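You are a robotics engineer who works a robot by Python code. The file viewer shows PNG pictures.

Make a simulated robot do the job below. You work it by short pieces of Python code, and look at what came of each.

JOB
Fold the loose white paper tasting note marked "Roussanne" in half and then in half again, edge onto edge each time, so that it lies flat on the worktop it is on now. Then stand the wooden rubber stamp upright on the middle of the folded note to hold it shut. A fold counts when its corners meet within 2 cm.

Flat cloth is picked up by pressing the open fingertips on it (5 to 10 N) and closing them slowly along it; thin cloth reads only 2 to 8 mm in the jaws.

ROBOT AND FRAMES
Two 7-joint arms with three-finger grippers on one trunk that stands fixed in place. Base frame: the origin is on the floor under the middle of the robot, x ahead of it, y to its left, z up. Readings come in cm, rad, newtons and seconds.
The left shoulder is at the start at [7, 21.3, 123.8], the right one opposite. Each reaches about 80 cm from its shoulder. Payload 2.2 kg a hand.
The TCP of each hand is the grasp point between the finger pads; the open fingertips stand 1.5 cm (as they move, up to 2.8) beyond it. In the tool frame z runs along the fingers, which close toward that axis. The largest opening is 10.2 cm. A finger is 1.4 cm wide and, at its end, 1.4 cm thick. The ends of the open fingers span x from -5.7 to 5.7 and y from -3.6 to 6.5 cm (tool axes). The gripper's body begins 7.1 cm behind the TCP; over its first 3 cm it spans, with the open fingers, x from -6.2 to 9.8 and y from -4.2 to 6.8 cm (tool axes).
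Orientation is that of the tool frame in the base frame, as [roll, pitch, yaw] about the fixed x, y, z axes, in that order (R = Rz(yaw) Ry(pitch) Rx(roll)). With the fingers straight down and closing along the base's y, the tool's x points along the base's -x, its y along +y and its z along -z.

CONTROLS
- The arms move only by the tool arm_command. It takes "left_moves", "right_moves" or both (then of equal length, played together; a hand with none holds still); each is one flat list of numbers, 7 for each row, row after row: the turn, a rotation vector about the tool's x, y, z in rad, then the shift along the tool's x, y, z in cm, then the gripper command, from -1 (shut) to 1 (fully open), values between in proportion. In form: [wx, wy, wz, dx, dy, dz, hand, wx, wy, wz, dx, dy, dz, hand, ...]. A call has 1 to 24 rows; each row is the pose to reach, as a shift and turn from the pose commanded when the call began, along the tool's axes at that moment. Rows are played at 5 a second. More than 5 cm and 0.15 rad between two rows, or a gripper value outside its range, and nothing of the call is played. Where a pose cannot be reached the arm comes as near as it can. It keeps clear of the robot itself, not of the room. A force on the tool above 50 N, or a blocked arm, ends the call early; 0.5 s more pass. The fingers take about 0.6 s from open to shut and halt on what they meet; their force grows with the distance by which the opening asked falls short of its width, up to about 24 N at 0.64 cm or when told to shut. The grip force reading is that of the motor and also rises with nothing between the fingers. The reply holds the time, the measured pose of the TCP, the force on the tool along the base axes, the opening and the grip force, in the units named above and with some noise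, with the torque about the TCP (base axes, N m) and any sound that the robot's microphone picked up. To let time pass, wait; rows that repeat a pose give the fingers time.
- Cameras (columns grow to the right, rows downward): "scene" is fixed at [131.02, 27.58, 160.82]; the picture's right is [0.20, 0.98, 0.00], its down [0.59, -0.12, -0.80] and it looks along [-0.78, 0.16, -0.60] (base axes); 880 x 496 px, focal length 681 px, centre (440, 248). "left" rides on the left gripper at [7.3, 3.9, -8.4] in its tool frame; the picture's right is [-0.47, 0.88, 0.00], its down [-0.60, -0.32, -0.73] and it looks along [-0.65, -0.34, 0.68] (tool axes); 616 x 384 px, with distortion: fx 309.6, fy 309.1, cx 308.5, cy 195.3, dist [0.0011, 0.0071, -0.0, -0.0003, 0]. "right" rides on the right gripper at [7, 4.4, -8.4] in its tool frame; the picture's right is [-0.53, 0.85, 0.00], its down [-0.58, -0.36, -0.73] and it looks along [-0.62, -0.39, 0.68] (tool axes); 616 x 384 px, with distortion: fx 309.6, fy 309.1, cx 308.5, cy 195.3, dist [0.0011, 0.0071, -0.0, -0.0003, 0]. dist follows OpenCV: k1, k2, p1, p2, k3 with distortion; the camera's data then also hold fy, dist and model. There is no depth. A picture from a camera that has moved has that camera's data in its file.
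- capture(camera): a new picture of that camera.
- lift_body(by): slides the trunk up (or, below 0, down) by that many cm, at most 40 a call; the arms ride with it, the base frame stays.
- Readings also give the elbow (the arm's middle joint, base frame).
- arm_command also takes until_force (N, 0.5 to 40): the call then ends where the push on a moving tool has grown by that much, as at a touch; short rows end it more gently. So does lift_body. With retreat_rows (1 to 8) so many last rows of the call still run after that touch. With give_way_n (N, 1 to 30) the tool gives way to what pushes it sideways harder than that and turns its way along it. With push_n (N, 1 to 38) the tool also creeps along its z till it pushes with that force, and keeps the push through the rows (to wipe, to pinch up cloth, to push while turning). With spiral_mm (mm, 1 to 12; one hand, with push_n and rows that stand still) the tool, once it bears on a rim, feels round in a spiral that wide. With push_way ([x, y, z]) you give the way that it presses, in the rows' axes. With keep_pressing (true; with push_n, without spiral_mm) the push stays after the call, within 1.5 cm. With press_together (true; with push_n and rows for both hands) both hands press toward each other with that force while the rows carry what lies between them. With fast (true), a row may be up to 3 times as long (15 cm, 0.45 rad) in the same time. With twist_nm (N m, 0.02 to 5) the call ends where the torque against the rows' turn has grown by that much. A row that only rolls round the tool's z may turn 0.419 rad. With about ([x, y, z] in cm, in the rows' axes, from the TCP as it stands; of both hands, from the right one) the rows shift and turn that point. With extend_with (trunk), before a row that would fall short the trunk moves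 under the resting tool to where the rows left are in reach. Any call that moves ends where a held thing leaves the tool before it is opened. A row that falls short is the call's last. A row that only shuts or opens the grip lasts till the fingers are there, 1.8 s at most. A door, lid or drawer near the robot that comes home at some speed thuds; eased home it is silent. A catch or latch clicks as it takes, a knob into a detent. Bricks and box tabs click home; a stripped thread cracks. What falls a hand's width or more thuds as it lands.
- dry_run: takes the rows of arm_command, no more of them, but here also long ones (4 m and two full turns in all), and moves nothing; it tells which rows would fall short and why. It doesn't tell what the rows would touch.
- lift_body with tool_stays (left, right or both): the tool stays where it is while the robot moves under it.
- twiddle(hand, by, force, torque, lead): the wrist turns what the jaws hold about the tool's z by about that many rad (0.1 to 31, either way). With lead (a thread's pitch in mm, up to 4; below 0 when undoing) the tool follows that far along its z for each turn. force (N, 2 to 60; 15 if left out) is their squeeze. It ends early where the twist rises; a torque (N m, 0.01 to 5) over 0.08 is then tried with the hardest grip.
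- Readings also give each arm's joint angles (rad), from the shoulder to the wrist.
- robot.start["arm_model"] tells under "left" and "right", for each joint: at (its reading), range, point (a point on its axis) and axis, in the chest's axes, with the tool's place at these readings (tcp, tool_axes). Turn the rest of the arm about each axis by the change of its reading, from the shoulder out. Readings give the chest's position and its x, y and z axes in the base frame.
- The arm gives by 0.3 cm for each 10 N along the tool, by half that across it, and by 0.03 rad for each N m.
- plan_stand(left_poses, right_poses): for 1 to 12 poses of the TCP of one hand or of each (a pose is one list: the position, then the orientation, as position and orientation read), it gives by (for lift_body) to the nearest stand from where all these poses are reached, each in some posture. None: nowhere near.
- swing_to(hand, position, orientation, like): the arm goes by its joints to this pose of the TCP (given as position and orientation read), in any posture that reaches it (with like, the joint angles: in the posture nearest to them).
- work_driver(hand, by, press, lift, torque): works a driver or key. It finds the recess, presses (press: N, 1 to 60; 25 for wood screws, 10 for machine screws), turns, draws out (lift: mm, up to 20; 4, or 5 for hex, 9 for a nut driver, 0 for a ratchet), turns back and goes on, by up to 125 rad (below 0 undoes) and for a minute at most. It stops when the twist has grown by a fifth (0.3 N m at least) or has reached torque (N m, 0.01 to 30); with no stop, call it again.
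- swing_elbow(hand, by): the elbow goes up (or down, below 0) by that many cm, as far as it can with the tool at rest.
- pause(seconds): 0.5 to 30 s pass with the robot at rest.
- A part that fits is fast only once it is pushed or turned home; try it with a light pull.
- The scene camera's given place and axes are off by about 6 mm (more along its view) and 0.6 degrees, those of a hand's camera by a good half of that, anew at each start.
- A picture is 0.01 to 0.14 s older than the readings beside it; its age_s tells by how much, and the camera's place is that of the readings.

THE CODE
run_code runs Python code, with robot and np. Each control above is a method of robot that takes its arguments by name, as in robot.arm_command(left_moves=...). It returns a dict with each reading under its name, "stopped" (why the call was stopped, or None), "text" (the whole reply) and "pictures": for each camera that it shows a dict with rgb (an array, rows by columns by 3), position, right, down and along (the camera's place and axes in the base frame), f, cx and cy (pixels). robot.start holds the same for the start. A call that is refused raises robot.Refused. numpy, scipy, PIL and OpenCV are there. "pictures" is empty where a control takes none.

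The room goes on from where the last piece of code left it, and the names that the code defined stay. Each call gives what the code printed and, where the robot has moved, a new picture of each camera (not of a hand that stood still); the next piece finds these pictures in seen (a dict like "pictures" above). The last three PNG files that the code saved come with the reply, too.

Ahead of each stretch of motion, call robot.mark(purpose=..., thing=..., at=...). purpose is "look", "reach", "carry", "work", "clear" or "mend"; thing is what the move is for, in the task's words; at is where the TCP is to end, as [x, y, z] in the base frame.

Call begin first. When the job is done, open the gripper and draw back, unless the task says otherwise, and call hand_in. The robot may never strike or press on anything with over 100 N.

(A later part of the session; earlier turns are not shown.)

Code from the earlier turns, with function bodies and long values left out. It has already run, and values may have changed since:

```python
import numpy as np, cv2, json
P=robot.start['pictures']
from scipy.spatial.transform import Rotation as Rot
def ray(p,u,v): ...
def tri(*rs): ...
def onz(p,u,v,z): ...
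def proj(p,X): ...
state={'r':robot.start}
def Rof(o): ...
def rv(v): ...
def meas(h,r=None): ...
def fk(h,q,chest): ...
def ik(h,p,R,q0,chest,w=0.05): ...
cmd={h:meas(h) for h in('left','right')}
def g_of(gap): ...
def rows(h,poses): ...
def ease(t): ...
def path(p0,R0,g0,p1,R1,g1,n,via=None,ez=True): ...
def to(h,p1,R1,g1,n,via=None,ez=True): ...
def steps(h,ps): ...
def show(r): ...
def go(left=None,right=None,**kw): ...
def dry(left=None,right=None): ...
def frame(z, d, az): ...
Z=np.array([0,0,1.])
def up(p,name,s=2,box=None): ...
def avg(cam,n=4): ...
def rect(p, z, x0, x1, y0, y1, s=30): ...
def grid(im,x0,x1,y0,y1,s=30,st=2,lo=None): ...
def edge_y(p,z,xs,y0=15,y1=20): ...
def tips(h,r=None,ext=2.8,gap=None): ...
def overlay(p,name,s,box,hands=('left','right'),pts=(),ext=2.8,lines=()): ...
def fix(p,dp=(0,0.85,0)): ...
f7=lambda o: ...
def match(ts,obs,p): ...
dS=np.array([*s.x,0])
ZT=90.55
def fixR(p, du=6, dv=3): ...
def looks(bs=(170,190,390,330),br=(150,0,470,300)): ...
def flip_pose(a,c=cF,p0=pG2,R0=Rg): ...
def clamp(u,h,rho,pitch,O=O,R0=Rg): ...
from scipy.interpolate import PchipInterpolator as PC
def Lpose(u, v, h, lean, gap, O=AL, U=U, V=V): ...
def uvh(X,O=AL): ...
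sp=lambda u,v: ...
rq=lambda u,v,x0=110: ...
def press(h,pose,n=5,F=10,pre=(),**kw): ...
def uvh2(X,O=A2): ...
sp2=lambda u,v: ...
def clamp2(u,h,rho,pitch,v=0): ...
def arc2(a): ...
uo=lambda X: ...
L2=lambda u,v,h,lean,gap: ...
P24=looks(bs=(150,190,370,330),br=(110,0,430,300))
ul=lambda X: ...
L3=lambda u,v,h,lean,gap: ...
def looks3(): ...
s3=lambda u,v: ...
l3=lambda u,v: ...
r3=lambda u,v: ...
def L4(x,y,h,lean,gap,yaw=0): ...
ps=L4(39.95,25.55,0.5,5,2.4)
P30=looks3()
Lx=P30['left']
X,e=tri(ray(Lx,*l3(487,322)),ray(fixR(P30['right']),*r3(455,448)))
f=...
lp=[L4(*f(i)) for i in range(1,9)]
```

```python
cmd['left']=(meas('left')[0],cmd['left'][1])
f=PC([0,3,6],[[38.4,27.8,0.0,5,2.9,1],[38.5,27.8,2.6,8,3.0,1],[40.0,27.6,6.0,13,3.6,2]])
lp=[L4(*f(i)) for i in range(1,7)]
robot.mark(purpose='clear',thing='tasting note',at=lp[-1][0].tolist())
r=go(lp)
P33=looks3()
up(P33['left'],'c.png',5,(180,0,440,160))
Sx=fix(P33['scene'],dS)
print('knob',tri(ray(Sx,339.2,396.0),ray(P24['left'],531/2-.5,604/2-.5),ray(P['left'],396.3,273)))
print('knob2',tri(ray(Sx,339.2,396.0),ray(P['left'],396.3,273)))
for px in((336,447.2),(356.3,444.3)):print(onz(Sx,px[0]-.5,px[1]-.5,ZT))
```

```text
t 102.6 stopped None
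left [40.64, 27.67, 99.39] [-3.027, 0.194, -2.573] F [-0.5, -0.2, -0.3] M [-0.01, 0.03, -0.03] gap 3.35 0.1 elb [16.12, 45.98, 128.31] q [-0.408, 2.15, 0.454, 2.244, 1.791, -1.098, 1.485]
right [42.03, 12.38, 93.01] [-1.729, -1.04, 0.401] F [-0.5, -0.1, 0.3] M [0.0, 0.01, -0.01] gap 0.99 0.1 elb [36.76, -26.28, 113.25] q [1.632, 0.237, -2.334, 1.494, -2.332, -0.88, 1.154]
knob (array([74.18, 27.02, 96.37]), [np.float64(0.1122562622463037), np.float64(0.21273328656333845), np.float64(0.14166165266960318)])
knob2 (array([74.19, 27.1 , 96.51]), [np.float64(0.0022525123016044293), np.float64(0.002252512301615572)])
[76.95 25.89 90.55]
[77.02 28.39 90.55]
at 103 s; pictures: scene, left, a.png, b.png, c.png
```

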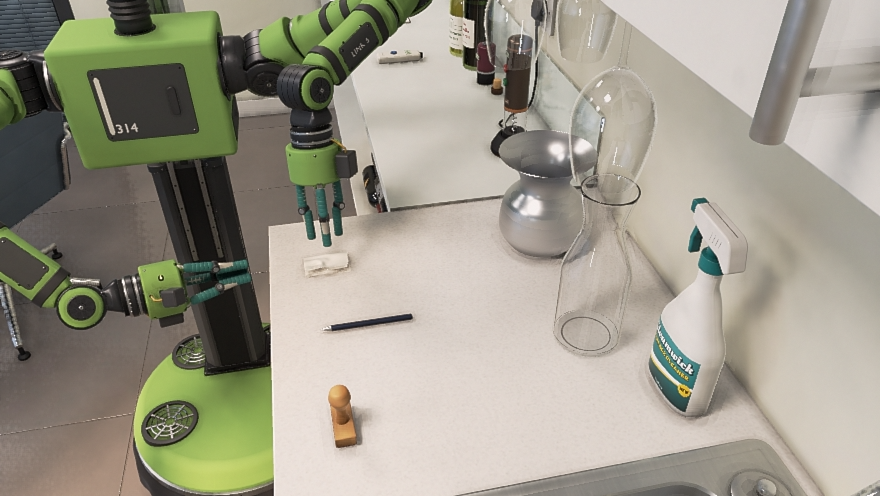

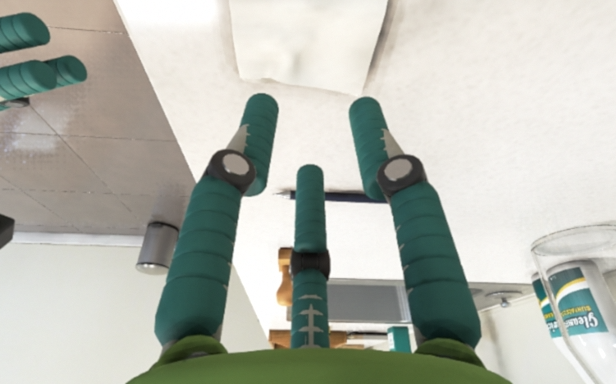

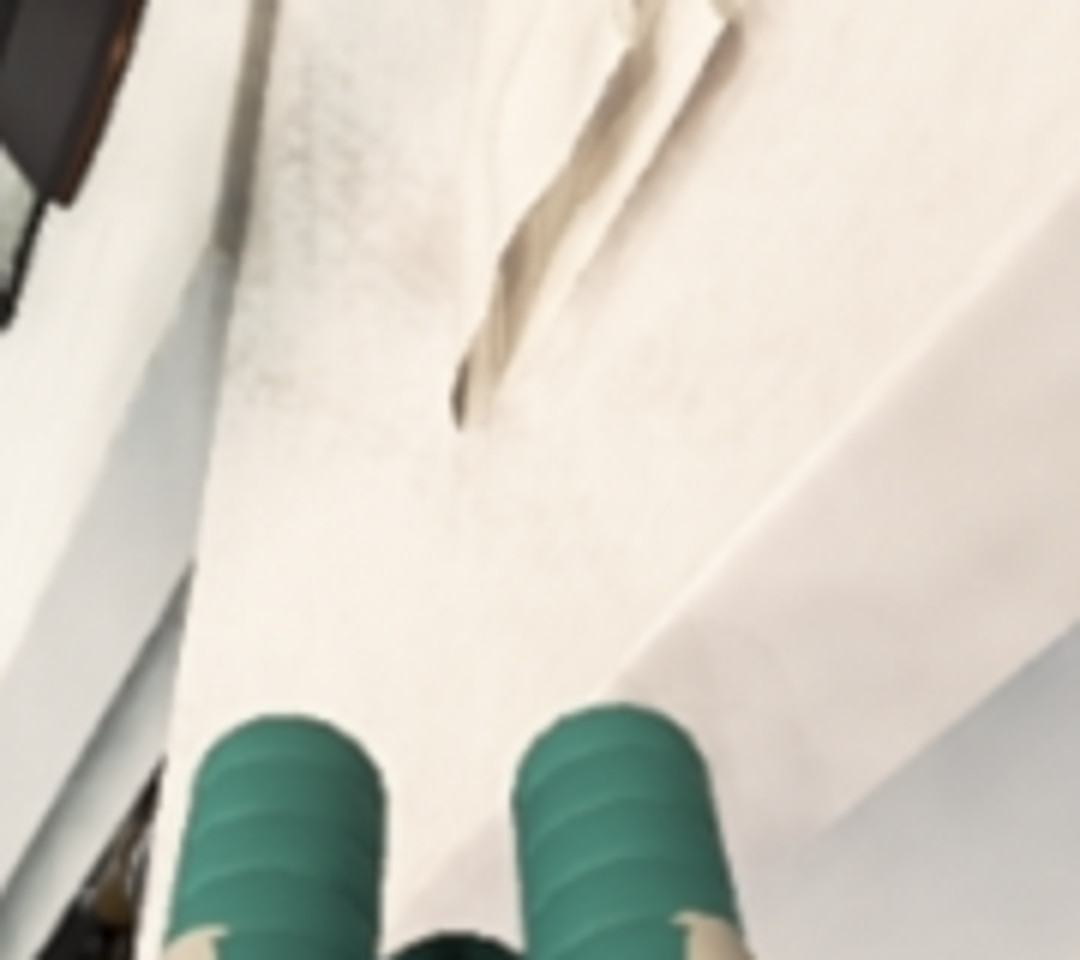

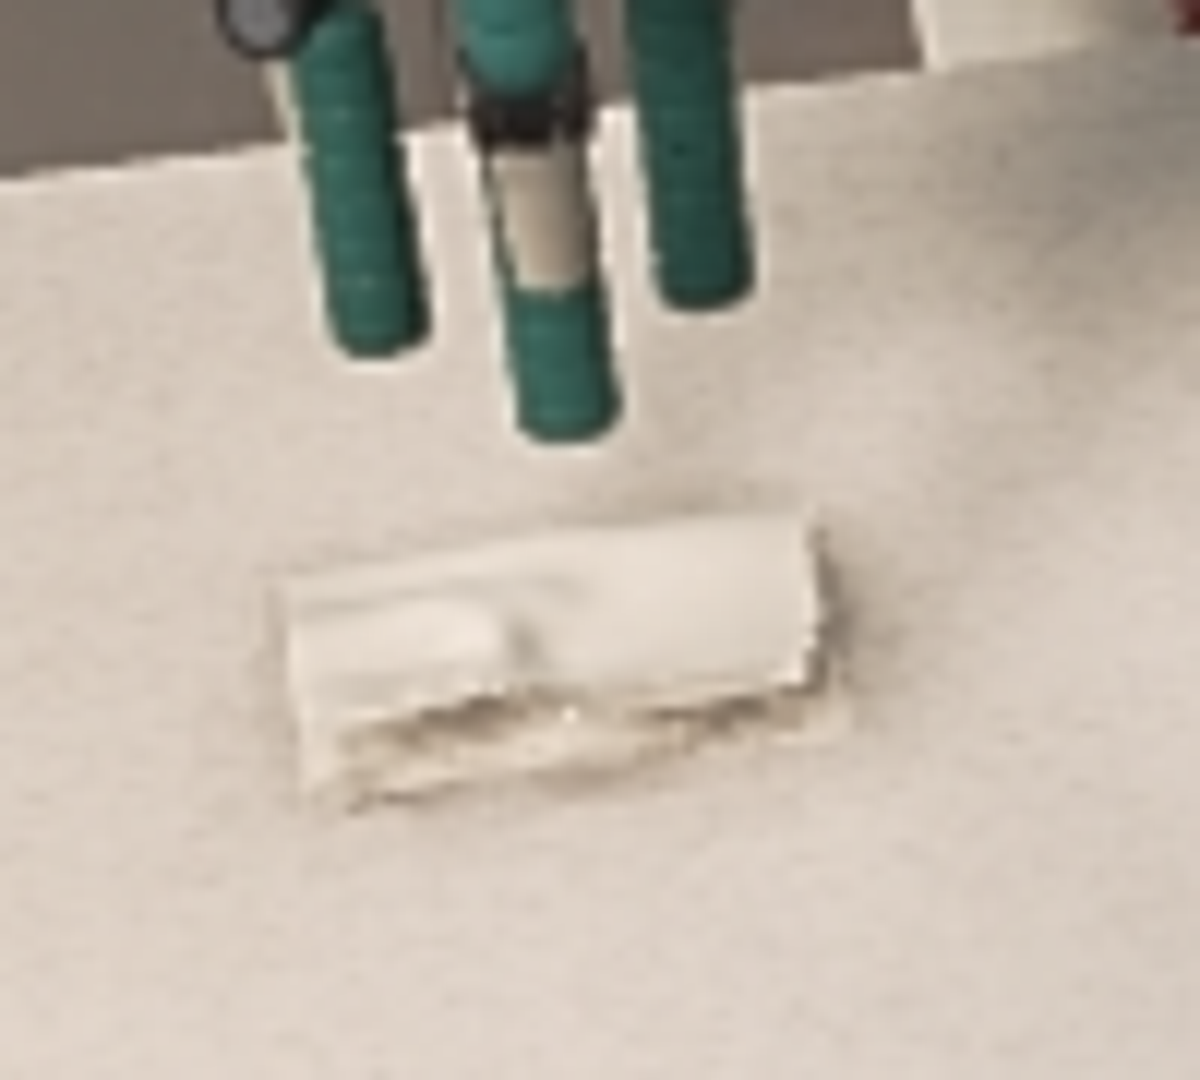

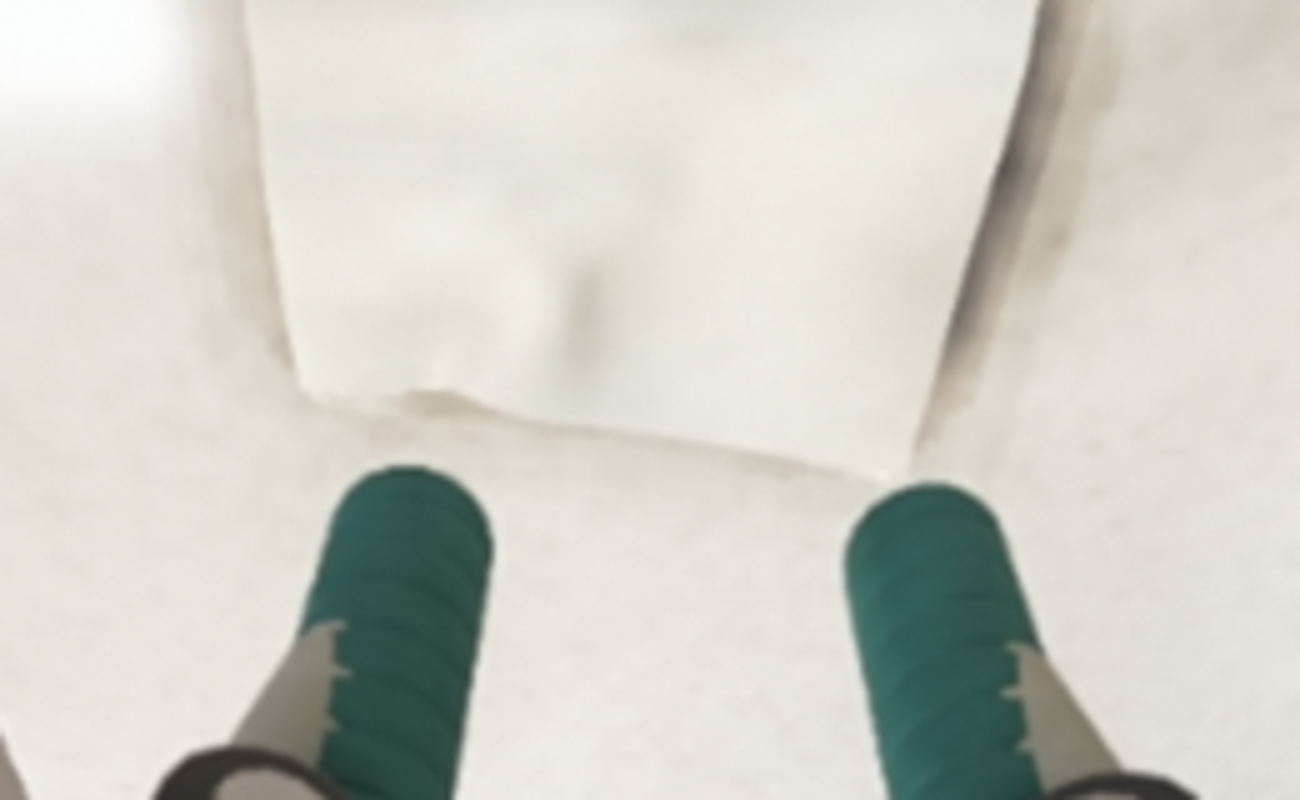

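```python
Lx=P33['left'];Rx=fixR(P33['right']);l5=lambda u,v:(180+u/5-.5,v/5-.5);z0=np.array([0,0,ZT])
for k,rs in(('near top',(ray(Sx,*s3(310,725)),ray(Rx,*r3(632,45)),ray(Lx,*l5(300,385)))),('near bottom',(ray(Sx,*s3(305,795)),ray(Rx,*r3(728,25)))),('far top',(ray(Sx,*s3(805,682)),ray(Lx,*l5(908,470)))),('crease near',(ray(Sx,*s3(283,585)),ray(Rx,*r3(460,430))))):
    X,e=tri(*rs);print(k,X-z0,np.round(e,2))
print('far bottom',onz(Sx,*s3(850,735),ZT+.1)-z0,'crease far',onz(Sx,*s3(805,515),ZT+.5)-z0)
K=np.array([74.18,27.08,96.45])
def SR(tilt,yaw):
    a=np.radians(yaw);u=np.array([np.cos(a),np.sin(a),0]);v=np.array([-np.sin(a),np.cos(a),0])
    return rv(-v*np.radians(tilt))@frame(-Z,u,210)
RS=SR(32,2)
pS=K-1.2*RS[:,2];pS0=pS-5.5*RS[:,2]
lp=to('left',pS0,RS,g_of(5.5),12,via=[55,27.3,103]);print(steps('left',lp))
lp2=path(pS0,RS,g_of(5.5),pS,RS,g_of(5.5),5)
dry(lp+lp2)
ch=np.array(state['r']['chest position']);q=np.array(state['r']['left_joint angles'])
for p,R,g in (lp+lp2)[3::3]+[lp2[-1]]:
    q,e=ik('left',p,R,q,ch);f=fk('left',q,ch);print(q,round(e,2),f[2][3],f[2][5])
RP=SR(32,-88);pP=np.array([40.3,27.1,97.5])-1.2*RP[:,2]
for p,R,g in path(pS+3*Z,RS,0,pP+2*Z,RP,0,6):
    q,e=ik('left',p,R,q,ch);f=fk('left',q,ch);print(q,round(e,2),f[2][3],f[2][5])
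```

```text
near top [42.45 23.86  1.24] [0.14 0.14 0.02]
near bottom [43.13 23.67  0.64] [0.17 0.17]
far top [43.04 30.58  1.25] [0.13 0.13]
crease near [38.2  23.53  0.56] [0.25 0.25]
far bottom [42.9  30.99  0.1 ] crease far [38.36 30.82  0.5 ]
(np.float64(3.3151960291994507), 0.03636607622572678)
left hand would fall short: row 12, 13, 14, 15, 16, 17 (row 12: joint 1, 2 at its end (1 is at the shoulder); short by 1.4 cm and 0.017 rad; another posture of the arm reaches the last pose; with extend_with the robot looks for a place from which the rows are in reach)
[-0.57  2.29  0.56  1.98  1.82 -1.01  1.39] 0.0 [ 20.44  42.92 129.71] [ 42.16  27.2  121.68]
[-0.78  2.45  0.65  1.63  1.86 -0.91  1.27] 0.0 [ 25.7   39.27 128.93] [ 49.74  26.91 121.64]
[-1.03  2.57  0.82  1.24  1.85 -0.9   1.12] 0.0 [ 30.64  35.97 125.26] [ 56.65  26.66 120.77]
[-1.15  2.57  0.96  1.13  1.75 -0.88  1.09] 1.09 [ 31.93  35.76 122.59] [ 58.36  27.13 119.32]
[-1.15  2.57  0.83  1.17  1.78 -0.7   1.12] 3.11 [ 31.94  35.95 122.27] [ 58.02  28.13 115.81]
[-1.15  2.57  0.81  1.18  1.78 -0.67  1.12] 3.54 [ 31.93  35.99 122.22] [ 57.92  28.32 115.19]
[-1.15  2.57  0.91  1.1   1.93 -0.84  0.82] 0.06 [ 31.94  35.84 122.46] [ 58.71  28.65 118.56]
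[-1.08  2.34  0.95  1.4   1.92 -0.83  0.57] 0.0 [ 27.7   41.4  122.51] [ 53.69  31.79 118.59]
[-1.04  2.11  1.01  1.62  2.   -0.93  0.21] 0.0 [ 22.92  45.94 120.86] [ 48.64  35.11 118.6 ]
[-1.01  1.93  1.05  1.77  2.09 -1.08 -0.15] 0.0 [ 18.8   48.63 118.94] [ 44.51  37.56 118.61]
[-0.99  1.82  1.07  1.87  2.16 -1.24 -0.4 ] 0.0 [ 15.92  49.95 117.48] [ 41.55  38.75 118.62]
[-0.98  1.76  1.09  1.93  2.18 -1.34 -0.53] 0.0 [ 14.41  50.48 116.67] [ 39.88  39.05 118.62]
at 103 s; pictures: scene
```

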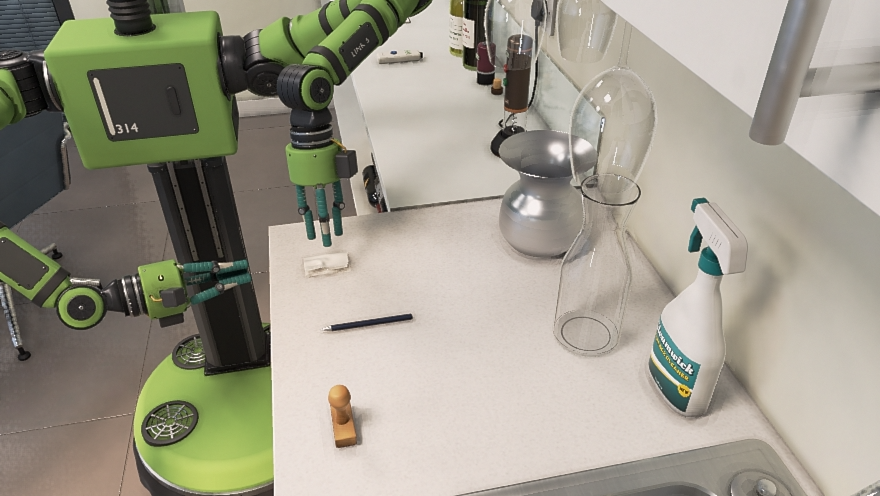

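```python
q0=np.array(state['r']['left_joint angles'])
for tilt,yaw in((42,-30),(45,-20),(45,-30),(48,-10),(48,-20),(52,-10),(52,0),(55,0)):
    RS=SR(tilt,yaw);pS=K-1.2*RS[:,2];pS0=pS-5.5*RS[:,2]
    lp=to('left',pS0,RS,g_of(5.5),12,via=[55,29,102]);lp2=path(pS0,RS,g_of(5.5),pS+0.4*RS[:,2],RS,g_of(5.5),5)
    q=q0.copy()
    for p,R,g in lp+lp2:q,e=ik('left',p,R,q,ch)
    f=fk('left',q,ch)
    print(tilt,yaw,q,round(e,2),'wrist',f[2][5],'cam z',round((pS+RS@[7.3,3.9,-8.4])[2],1),robot.dry_run(left_moves=rows('left',lp+lp2))['text'][:110])
```

```text
42 -30 [-1.15  2.57  0.6   1.06  2.76 -0.47 -0.17] 2.42 wrist [ 58.34  34.22 112.92] cam z 98.0 left hand would fall short: row 15, 16, 17 (row 15: joint 1, 2 at its end (1 is at the shoulder); short by 1.7
45 -20 [-1.15  2.57  0.63  1.13  2.46 -0.35  0.24] 1.36 wrist [ 57.87  32.5  112.15] cam z 97.4 left hand would fall short: row 16, 17 (row 16: joint 1, 2 at its end (1 is at the shoulder); short by 1.2 cm 
45 -30 [-1.15  2.57  0.58  1.07  2.86 -0.43 -0.26] 2.06 wrist [ 58.14  34.46 112.3 ] cam z 97.4 left hand would fall short: row 15, 16, 17 (row 15: joint 1, 2, 5 at its end (1 is at the shoulder); short by 
48 -10 [-1.15  2.57  0.66  1.21  1.8  -0.3   1.  ] 0.81 wrist [ 57.1   30.18 111.34] cam z 96.7 left hand would fall short: row 16, 17 (row 16: joint 1, 2 at its end (1 is at the shoulder); short by 0.4 cm 
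48 -20 [-1.15  2.57  0.6   1.14  2.56 -0.29  0.15] 0.98 wrist [ 57.6   32.73 111.36] cam z 96.7 left hand would fall short: row 16, 17 (row 16: joint 1, 2 at its end (1 is at the shoulder); short by 0.7 cm 
52 -10 [-1.15  2.57  0.62  1.24  1.57 -0.21  1.24] 0.4 wrist [ 56.59  30.23 110.17] cam z 95.8 left hand would fall short: row 17 (row 17: joint 1, 2 at its end (1 is at the shoulder); short by 0.8 cm and 
52 0 [-1.15  2.57  0.68  1.32  1.12 -0.39  1.78] 0.92 wrist [ 55.87  27.63 110.29] cam z 95.8 left hand would fall short: row 16, 17 (row 16: joint 1, 2 at its end (1 is at the shoulder); short by 0.6 cm 
55 0 [-1.15  2.57  0.66  1.35  0.91 -0.38  1.99] 0.76 wrist [ 55.38  27.55 109.4 ] cam z 95.2 left hand would fall short: row 16, 17 (row 16: joint 1, 2 at its end (1 is at the shoulder); short by 0.4 cm
at 103 s; pictures: scene
```

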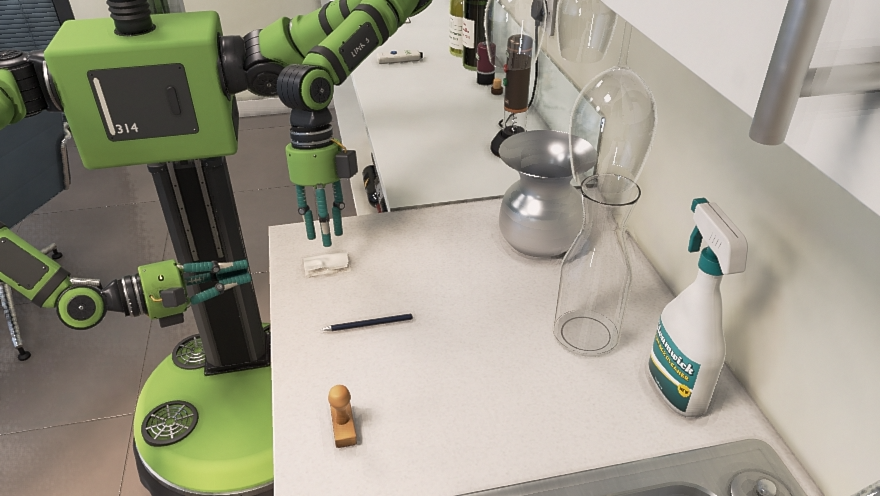

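```python
for dz in(-6,-10,-14):
  for tilt,yaw in((38,-10),(42,-10),(45,0),(45,-12),(48,-5)):
    c2=ch+[0,0,dz];q,e=ik('left',*cmd['left'],q0,c2)
    RS=SR(tilt,yaw);pS=K-1.2*RS[:,2];pS0=pS-5.5*RS[:,2]
    lp=to('left',pS0,RS,g_of(5.5),8,via=[55,29,102]);lp2=path(pS0,RS,g_of(5.5),pS+0.4*RS[:,2],RS,g_of(5.5),3)
    for p,R,g in lp+lp2:q,e=ik('left',p,R,q,c2)
    print(dz,tilt,yaw,q,round(e,2))
RS=SR(32,2);pS=K-1.2*RS[:,2];pS0=pS-7*RS[:,2]
for seed in([1.9,0.5,-1.7,0.9,1.5,-0.9,1.1],[1.2,0.3,-0.5,0.9,0.3,-1.2,2.0],[1.6,0.6,-1.5,0.9,1.7,-0.9,1.1]):
    qq,e=ik('left',pS0,RS,np.array(seed),ch);print(qq,e)
    for t in np.linspace(0,1,9):
        p,R,pts=fk('left',q0+(qq-q0)*t,ch);print('  ',p,R[:,2],'el',pts[3],'wr',pts[5])
```

```text
-6 38 -10 [-1.15  2.57  0.92  1.04  1.96 -0.72  0.72] 1.3
-6 42 -10 [-1.15  2.57  0.89  1.06  1.95 -0.65  0.74] 0.46
-6 45 0 [-1.15  2.57  0.92  1.15  1.6  -0.67  1.2 ] 0.27
-6 45 -12 [-1.15  2.56  0.87  1.07  1.99 -0.59  0.69] 0.0
-6 48 -5 [-1.11  2.57  0.8   1.18  1.71 -0.52  1.09] 0.0
-10 38 -10 [-1.15  2.57  1.05  0.98  1.9  -0.85  0.69] 1.16
-10 42 -10 [-1.15  2.57  1.03  0.99  1.9  -0.79  0.71] 0.25
-10 45 0 [-1.15  2.57  1.05  1.09  1.61 -0.8   1.1 ] 0.0
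-10 45 -12 [-1.1   2.57  0.91  1.02  2.02 -0.68  0.65] 0.0
-10 48 -5 [-1.06  2.57  0.85  1.14  1.78 -0.61  1.  ] 0.0
-14 38 -10 [-1.15  2.57  1.2   0.93  1.83 -0.97  0.68] 1.4
-14 42 -10 [-1.15  2.57  1.18  0.93  1.83 -0.92  0.69] 0.44
-14 45 0 [-1.15  2.57  1.2   1.03  1.58 -0.92  1.03] 0.09
-14 45 -12 [-1.11  2.57  1.06  0.95  1.95 -0.82  0.63] 0.0
-14 48 -5 [-1.04  2.57  0.94  1.08  1.81 -0.72  0.93] 0.0
[ 1.85  0.61 -1.82  1.1   1.53 -1.12  1.08] 5.3180330009626365e-05
   [40.69 27.69 99.5 ] [ 0.22  0.01 -0.97] el [ 16.33  45.86 128.38] wr [ 35.91  27.56 120.31]
   [ 43.31  35.86 101.05] [ 0.34 -0.04 -0.94] el [ 11.28  49.05 124.68] wr [ 36.14  36.67 121.14]
   [44.77 41.42 99.59] [ 0.41 -0.11 -0.91] el [  8.94  50.96 119.2 ] wr [ 36.01  43.84 118.91]
   [47.04 43.08 96.08] [ 0.45 -0.21 -0.87] el [  9.82  51.47 113.5 ] wr [ 37.51  47.55 114.65]
   [50.86 40.87 92.57] [ 0.45 -0.3  -0.84] el [ 13.57  50.6  109.19] wr [ 41.34  47.32 110.56]
   [55.67 36.17 90.8 ] [ 0.42 -0.35 -0.84] el [ 19.17  48.44 107.49] wr [ 46.73  43.71 108.66]
   [60.66 31.09 91.61] [ 0.4  -0.33 -0.86] el [ 25.12  45.19 108.95] wr [ 52.17  38.06 109.92]
   [65.46 27.65 95.49] [ 0.43 -0.2  -0.88] el [ 29.93  41.1  113.37] wr [ 56.36  31.93 114.32]
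   [ 69.84  26.93 103.4 ] [ 0.53  0.02 -0.85] el [ 32.39  36.43 119.9 ] wr [ 58.53  26.53 121.51]
[ 1.32  0.45 -0.66  1.1   0.72 -1.59  0.85] 0.00020154775664424953
   [40.69 27.69 99.5 ] [ 0.22  0.01 -0.97] el [ 16.33  45.86 128.38] wr [ 35.91  27.56 120.31]
   [ 44.94  36.03 103.19] [ 0.41  0.03 -0.91] el [ 11.9   49.14 124.19] wr [ 36.28  35.48 122.7 ]
   [ 47.01  43.55 104.24] [ 0.51  0.05 -0.86] el [  9.7   51.03 118.48] wr [ 36.06  42.54 122.54]
   [ 48.79  48.53 102.52] [ 0.56  0.05 -0.83] el [ 10.17  51.42 112.36] wr [ 36.78  47.53 120.14]
   [51.72 49.92 99.34] [ 0.57  0.02 -0.82] el [ 13.22  50.29 107.04] wr [ 39.44  49.56 116.8 ]
   [56.15 47.56 96.61] [ 0.56 -0.03 -0.83] el [ 18.25  47.7  103.56] wr [ 44.12  48.2  114.23]
   [61.41 42.13 95.96] [ 0.54 -0.06 -0.84] el [ 24.27  43.78 102.6 ] wr [ 49.89  43.5  113.88]
   [66.33 34.82 98.22] [ 0.52 -0.05 -0.85] el [ 30.1   38.75 104.35] wr [ 55.21  36.   116.41]
   [ 69.84  26.93 103.4 ] [ 0.53  0.02 -0.85] el [ 34.58  32.86 108.47] wr [ 58.53  26.53 121.51]
[ 1.79  0.62 -1.7   1.1   1.44 -1.17  1.08] 8.997972146801567e-05
   [40.69 27.69 99.5 ] [ 0.22  0.01 -0.97] el [ 16.33  45.86 128.38] wr [ 35.91  27.56 120.31]
   [ 43.47  35.89 101.28] [ 0.34 -0.03 -0.94] el [ 11.37  49.02 124.71] wr [ 36.18  36.5  121.34]
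   [ 44.97  41.72 100.1 ] [ 0.42 -0.09 -0.9 ] el [  9.02  50.93 119.32] wr [ 36.05  43.66 119.4 ]
   [47.17 43.82 96.81] [ 0.46 -0.18 -0.87] el [  9.77  51.47 113.66] wr [ 37.44  47.58 115.43]
   [50.9  42.1  93.34] [ 0.46 -0.26 -0.85] el [ 13.36  50.65 109.27] wr [ 41.11  47.71 111.46]
   [55.72 37.71 91.49] [ 0.44 -0.31 -0.84] el [ 18.81  48.56 107.33] wr [ 46.41  44.43 109.49]
   [60.79 32.56 92.2 ] [ 0.42 -0.3  -0.86] el [ 24.75  45.37 108.44] wr [ 51.9   38.88 110.55]
   [65.59 28.59 95.92] [ 0.44 -0.18 -0.88] el [ 29.74  41.3  112.47] wr [ 56.22  32.51 114.7 ]
   [ 69.84  26.93 103.4 ] [ 0.53  0.02 -0.85] el [ 32.57  36.61 118.67] wr [ 58.53  26.53 121.51]
at 103 s; pictures: none, as the robot has not moved
```

```python
RS=SR(46,-10);pS=K-1.2*RS[:,2];pS0=pS-5.5*RS[:,2]
robot.mark(purpose='reach',thing='wooden rubber stamp',at=pS0.tolist())
r=robot.lift_body(by=-10,tool_stays='both');state['r']=r;show(r)
for h in cmd: cmd[h]=meas(h)
n=13
lp=to('left',pS0,RS,g_of(5.5),n,via=[55,28.5,102.5]);lp2=path(pS0,RS,g_of(5.5),pS+0.4*RS[:,2],RS,g_of(5.5),4)
rp=to('right',cmd['right'][0]+np.array([-1,-8,2]),None,None,n)
print(steps('left',lp))
t=robot.dry_run(left_moves=rows('left',lp+lp2))['text'];print(t);t2=robot.dry_run(right_moves=rows('right',rp))['text'];print(t2)
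if 'would fall short' not in t and 'would fall short' not in t2:
    r=go(lp,rp)
    P34={c:avg(c,3) for c in('left','scene')}
    overlay(P34['left'],'a.png',3,(100,0,520,300),hands=('left',),pts=[K]);overlay(fix(P34['scene'],dS),'b.png',8,(280,320,420,460),hands=('left',),pts=[K])
```

```text
t 104.5 stopped None
left [40.63, 27.71, 99.51] [-3.026, 0.193, -2.575] F [-0.4, 0.1, 0.2] M [-0.01, 0.0, 0.0] gap 3.35 0.1 elb [14.44, 45.14, 121.27] q [-0.257, 2.183, 0.578, 2.101, 2.04, -1.319, 1.344]
right [42.03, 12.36, 93.05] [-1.731, -1.041, 0.401] F [0.6, -0.1, -0.6] M [0.0, 0.0, 0.0] gap 0.99 0.0 elb [35.85, -28.39, 110.64] q [1.859, 0.302, -2.285, 1.653, -2.302, -0.824, 1.288]
(np.float64(2.9360572676702708), 0.0623591650255007)
every row is in reach
every row is in reach
t 107.9 stopped None
left [69.55, 28.0, 101.05] [-2.664, 0.672, -2.612] F [0.5, 0.2, 0.1] M [0.0, -0.02, -0.01] gap 5.29 0.1 elb [27.61, 38.53, 117.72] q [-0.895, 2.466, 0.794, 1.292, 1.909, -0.668, 0.859]
right [41.01, 4.47, 94.88] [-1.731, -1.04, 0.4] F [-0.3, -0.4, 0.3] M [0.0, 0.02, 0.01] gap 0.99 0.0 elb [32.84, -34.43, 113.14] q [1.986, 0.513, -2.393, 1.805, -2.393, -0.915, 1.318]
at 108 s; pictures: scene, right, left, a.png, b.png
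```

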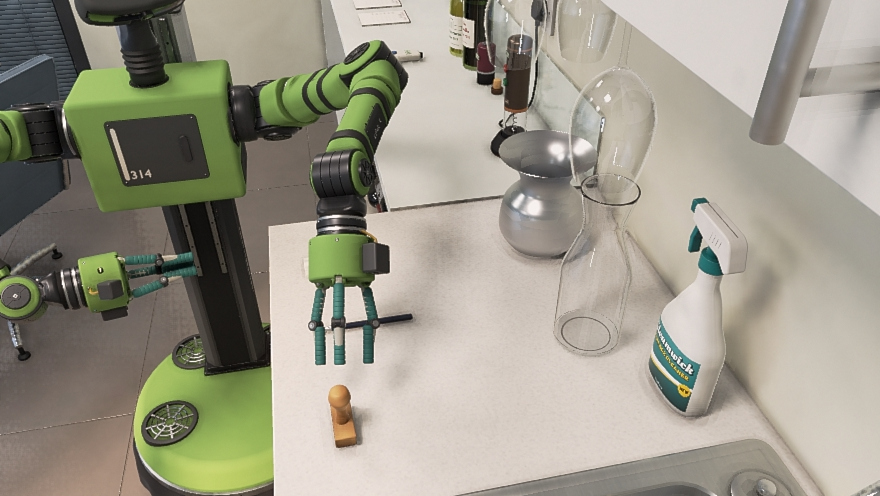

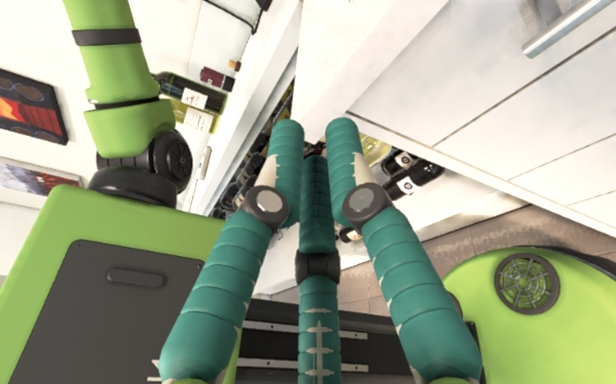

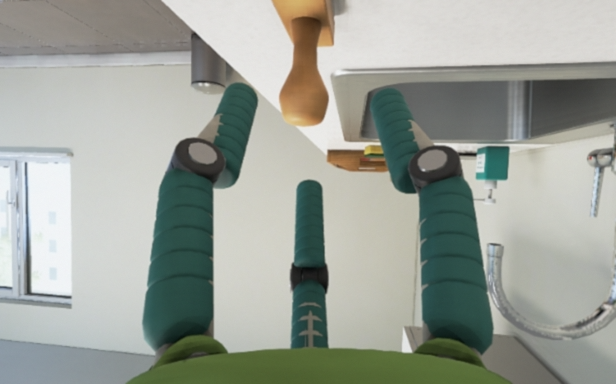

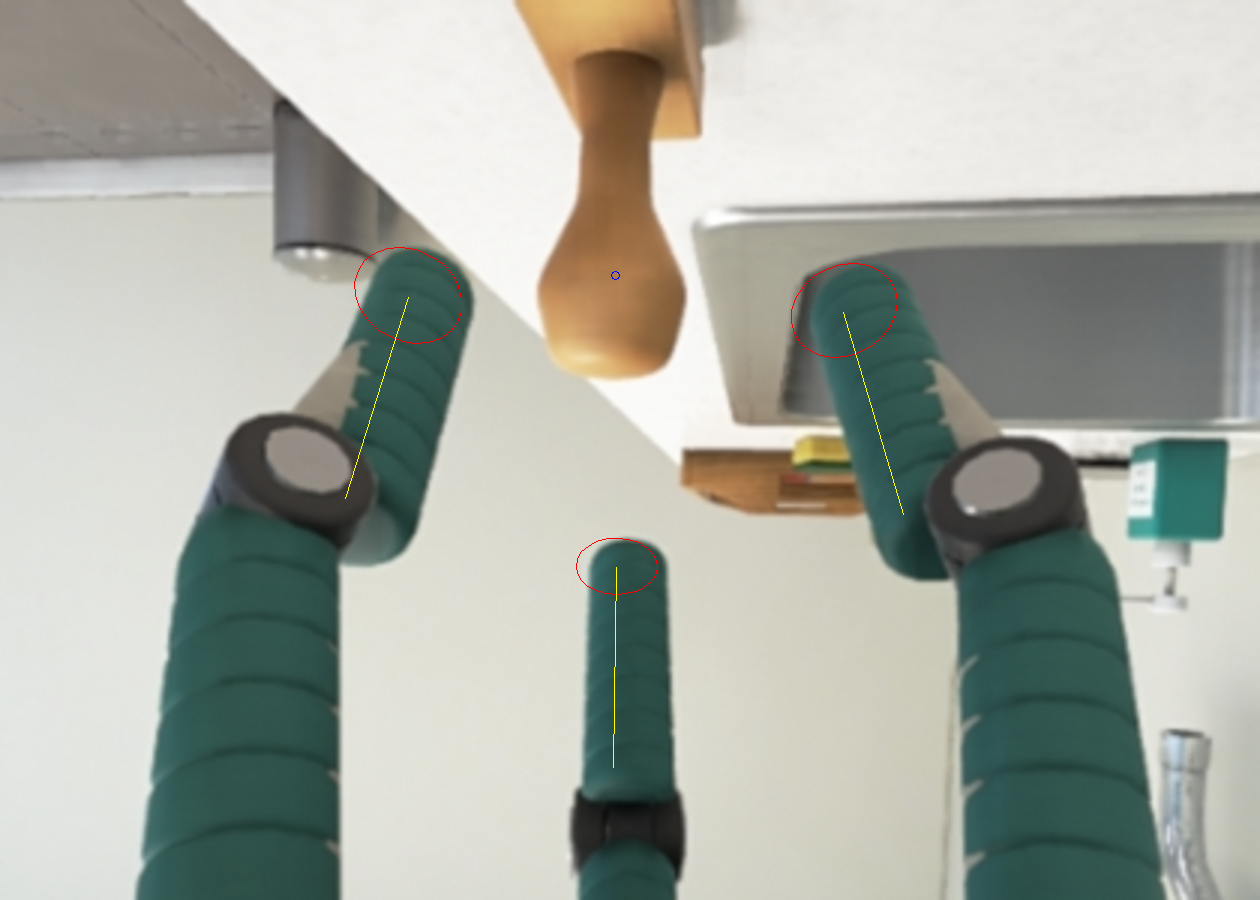

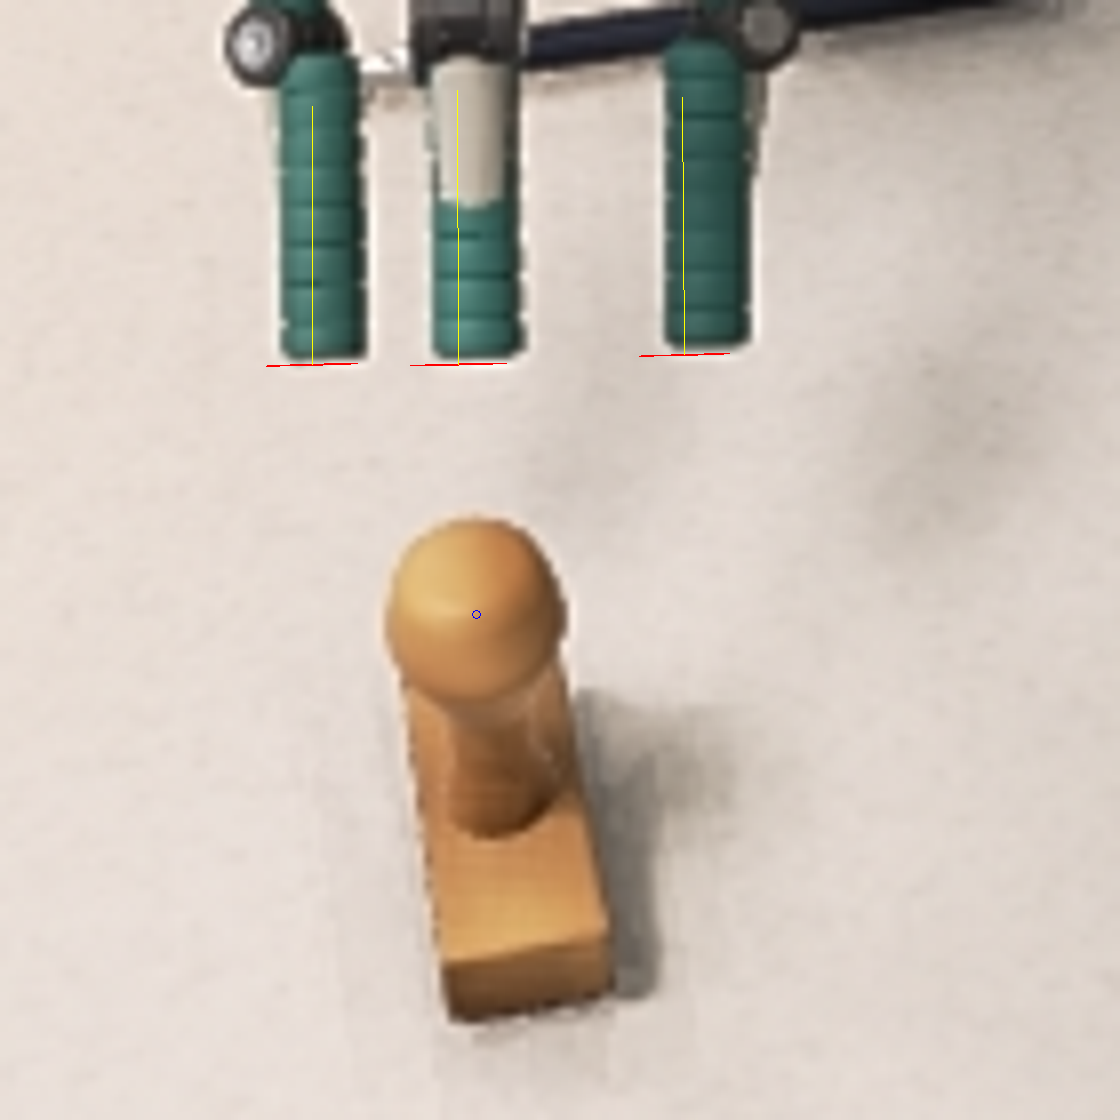

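```python
K2=K+np.array([0,-0.22,0.05]);pS=K2-1.1*RS[:,2]
robot.mark(purpose='reach',thing='wooden rubber stamp',at=pS.tolist())
lp=to('left',pS,RS,g_of(4.4),7)
r=go(lp)
Q=avg('left',2);up(Q,'c.png',2)
if np.linalg.norm(meas('left')[0]-pS)<0.4:
    r=go([(pS,RS,g_of(x)) for x in(3.7,3.1,2.6,2.2,2.2)])
P35={c:avg(c,3) for c in('left','scene')}
overlay(P35['left'],'a.png',3,(100,0,520,300),hands=(),pts=[K]);overlay(fix(P35['scene'],dS),'b.png',8,(280,320,420,460),hands=(),pts=[K])
```

```text
t 110.2 stopped None
left [73.54, 27.0, 97.29] [-2.659, 0.675, -2.615] F [0.2, -0.3, -0.5] M [0.03, -0.03, -0.01] gap 4.2 0.0 elb [31.21, 35.98, 114.46] q [-1.073, 2.564, 0.85, 1.089, 1.96, -0.621, 0.771]
right [41.03, 4.49, 94.89] [-1.731, -1.04, 0.4] F [-0.3, 0.3, -0.1] M [0.02, 0.01, 0.01] gap 0.99 0.1 elb [32.84, -34.43, 113.14] q [1.986, 0.513, -2.393, 1.805, -2.393, -0.915, 1.318]
t 116.5 stopped None
left [73.56, 27.1, 97.75] [-2.653, 0.677, -2.607] F [2.1, -1.0, 6.0] M [-0.05, 0.0, 0.03] gap 2.44 10.1 elb [31.17, 35.85, 114.56] q [-1.073, 2.567, 0.859, 1.077, 1.97, -0.628, 0.763]
right [40.98, 4.45, 94.91] [-1.729, -1.043, 0.398] F [-0.5, 0.0, 0.0] M [-0.01, -0.01, 0.01] gap 0.99 0.1 elb [32.84, -34.43, 113.14] q [1.986, 0.513, -2.393, 1.805, -2.393, -0.915, 1.318]
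at 117 s; pictures: scene, left, c.png, a.png, b.png
```

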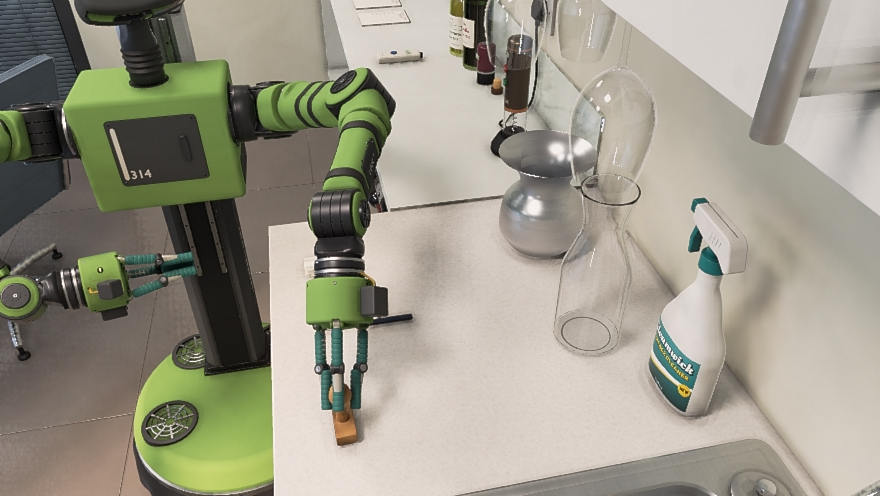

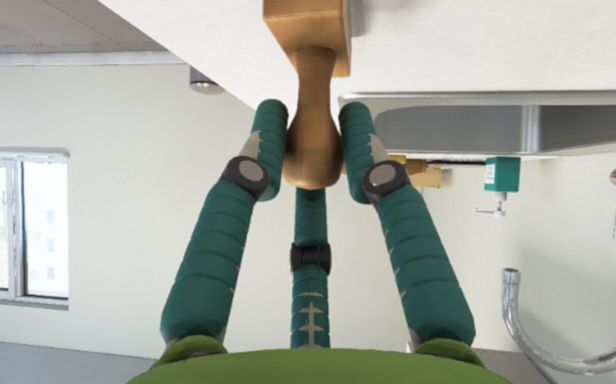

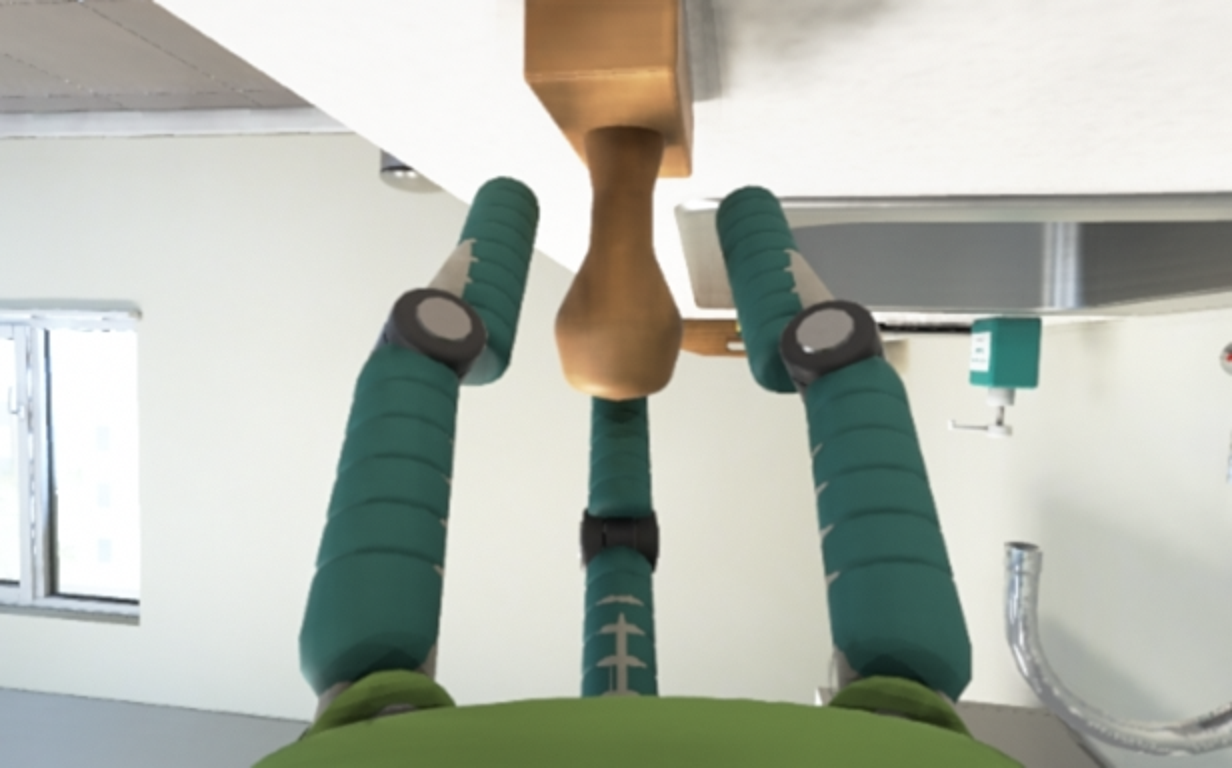

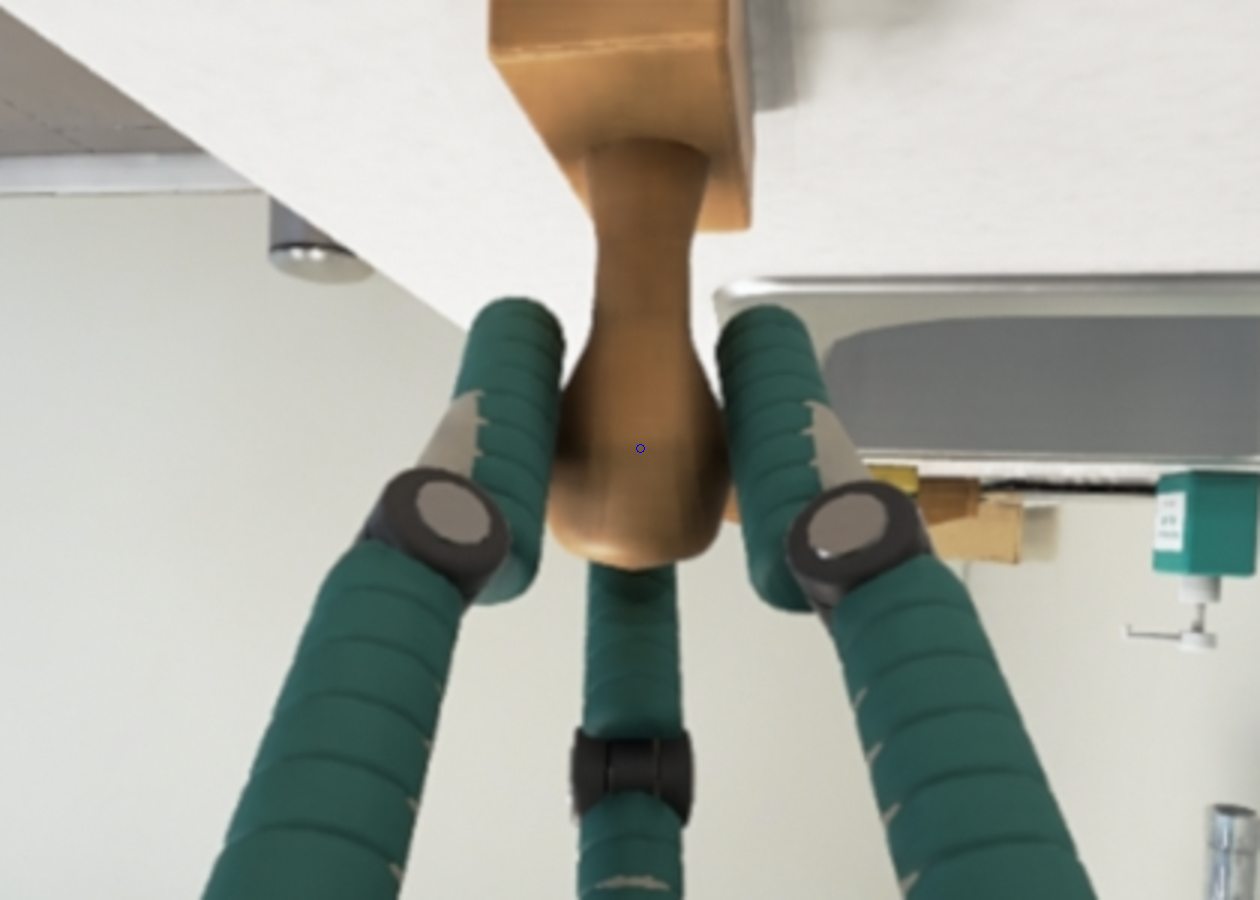

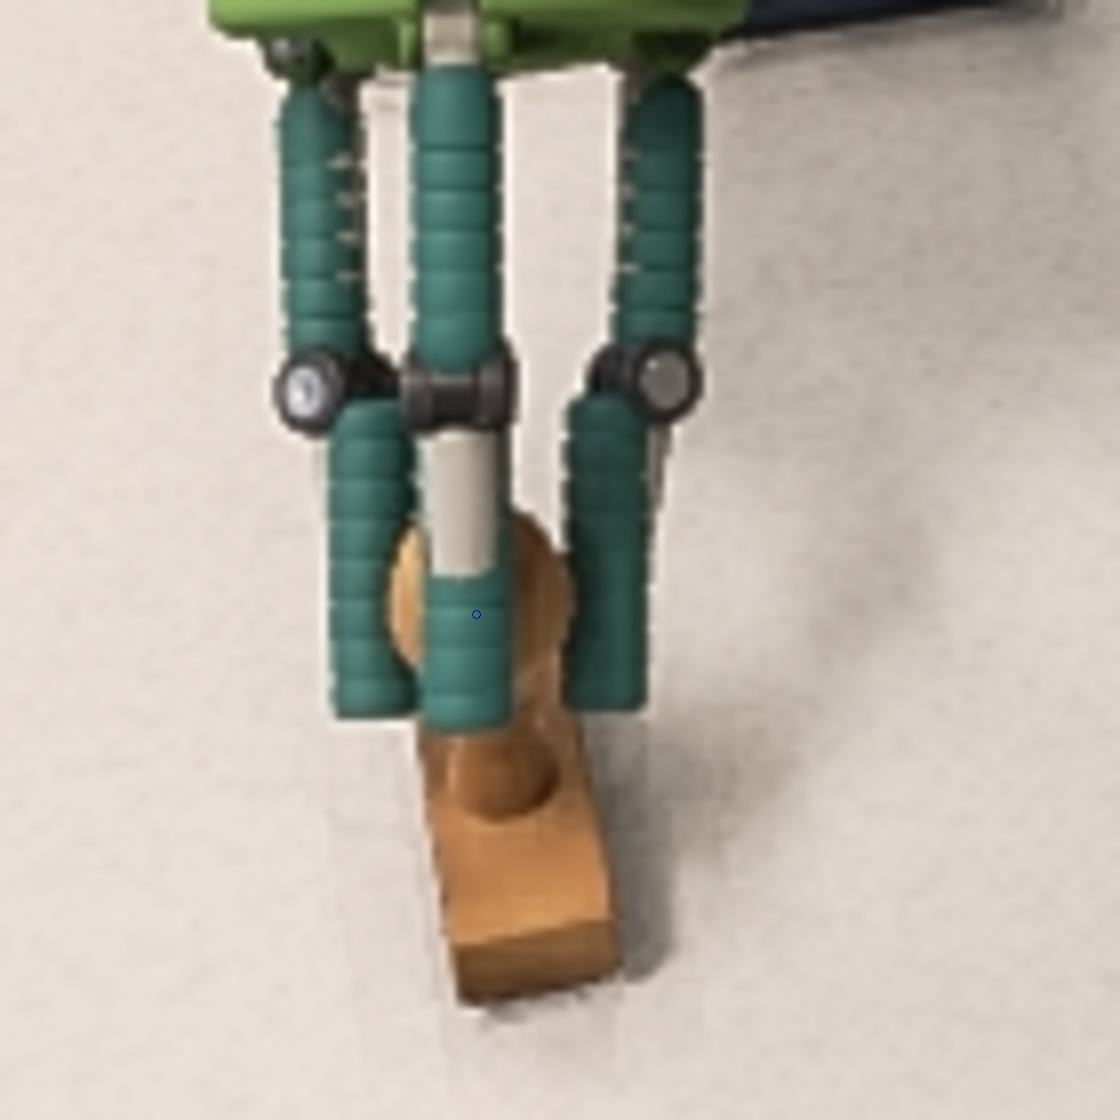

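```python
gS=g_of(2.1)
RP=SR(46,-100);pP0=np.array([40.5,27.8,100.6])
p0,R0=cmd['left']
n=20;w=Rot.from_matrix(RP@R0.T).as_rotvec();lp=[]
for i in range(1,n+1):
    t=i/n;tt=np.clip((t-0.07)/0.93,0,1);s=0.3*tt+0.7*ease(tt)
    tr_=np.clip((t-0.2)/0.8,0,1);sr=0.5*tr_+0.5*ease(tr_)
    p=p0+(pP0-p0)*s;p[2]=float(PC([0,0.22,0.6,1],[p0[2],101.2,102.3,pP0[2]])(t))
    lp.append((p,rv(w*sr)@R0,gS))
print(steps('left',lp));t=robot.dry_run(left_moves=rows('left',lp))['text'];print(t)
ch=np.array(state['r']['chest position']);q=np.array(state['r']['left_joint angles'])
for p,R,g in lp[1::3]:
    q,e=ik('left',p,R,q,ch);f=fk('left',q,ch);print(q,round(e,2),f[2][3],f[2][5])
if 'would fall short' not in t:
    robot.mark(purpose='carry',thing='wooden rubber stamp',at=pP0.tolist())
    r=go(lp)
    P36={c:avg(c,4) for c in('left','scene','right')}
    up(P36['scene'],'b.png',10,(280,190,390,300));up(P36['left'],'c.png',2)
```

```text
(np.float64(2.3868632029960657), 0.12233496783388009)
every row is in reach
[-1.03  2.56  0.87  1.08  1.98 -0.68  0.75] 0.0 [ 30.65  36.01 115.68] [ 57.89  29.67 114.36]
[-0.91  2.45  0.84  1.29  1.94 -0.69  0.77] 0.0 [ 27.58  38.92 117.34] [ 54.29  30.64 116.19]
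[-0.86  2.22  0.94  1.49  2.04 -0.77  0.44] 0.0 [ 23.39  43.9  115.57] [ 49.73  34.52 116.8 ]
[-0.87  2.02  1.06  1.59  2.23 -0.98  0.01] 0.0 [ 19.67  47.37 112.68] [ 45.95  38.83 117.11]
[-0.88  1.91  1.13  1.62  2.4  -1.23 -0.36] 0.0 [ 17.42  48.91 110.76] [ 43.79  41.91 117.01]
[-0.9   1.87  1.16  1.63  2.51 -1.46 -0.62] 0.0 [ 16.55  49.44 109.85] [ 43.    43.07 116.43]
[-0.93  1.86  1.16  1.64  2.55 -1.59 -0.79] 0.0 [ 16.61  49.49 109.51] [ 43.17  42.93 115.43]
t 121.1 stopped None
left [40.63, 27.77, 100.52] [-2.669, 0.676, 2.089] F [-0.7, 1.1, -0.1] M [-0.02, 0.01, 0.0] gap 2.35 17.7 elb [16.55, 49.45, 109.67] q [-0.904, 1.862, 1.134, 1.642, 2.553, -1.58, -0.794]
right [41.02, 4.5, 94.89] [-1.731, -1.041, 0.4] F [-0.7, 0.3, -0.1] M [-0.03, 0.02, -0.03] gap 0.99 0.0 elb [32.54, -34.4, 112.72] q [1.991, 0.513, -2.393, 1.806, -2.393, -0.915, 1.323]
at 121 s; pictures: scene, left, b.png, c.png
```

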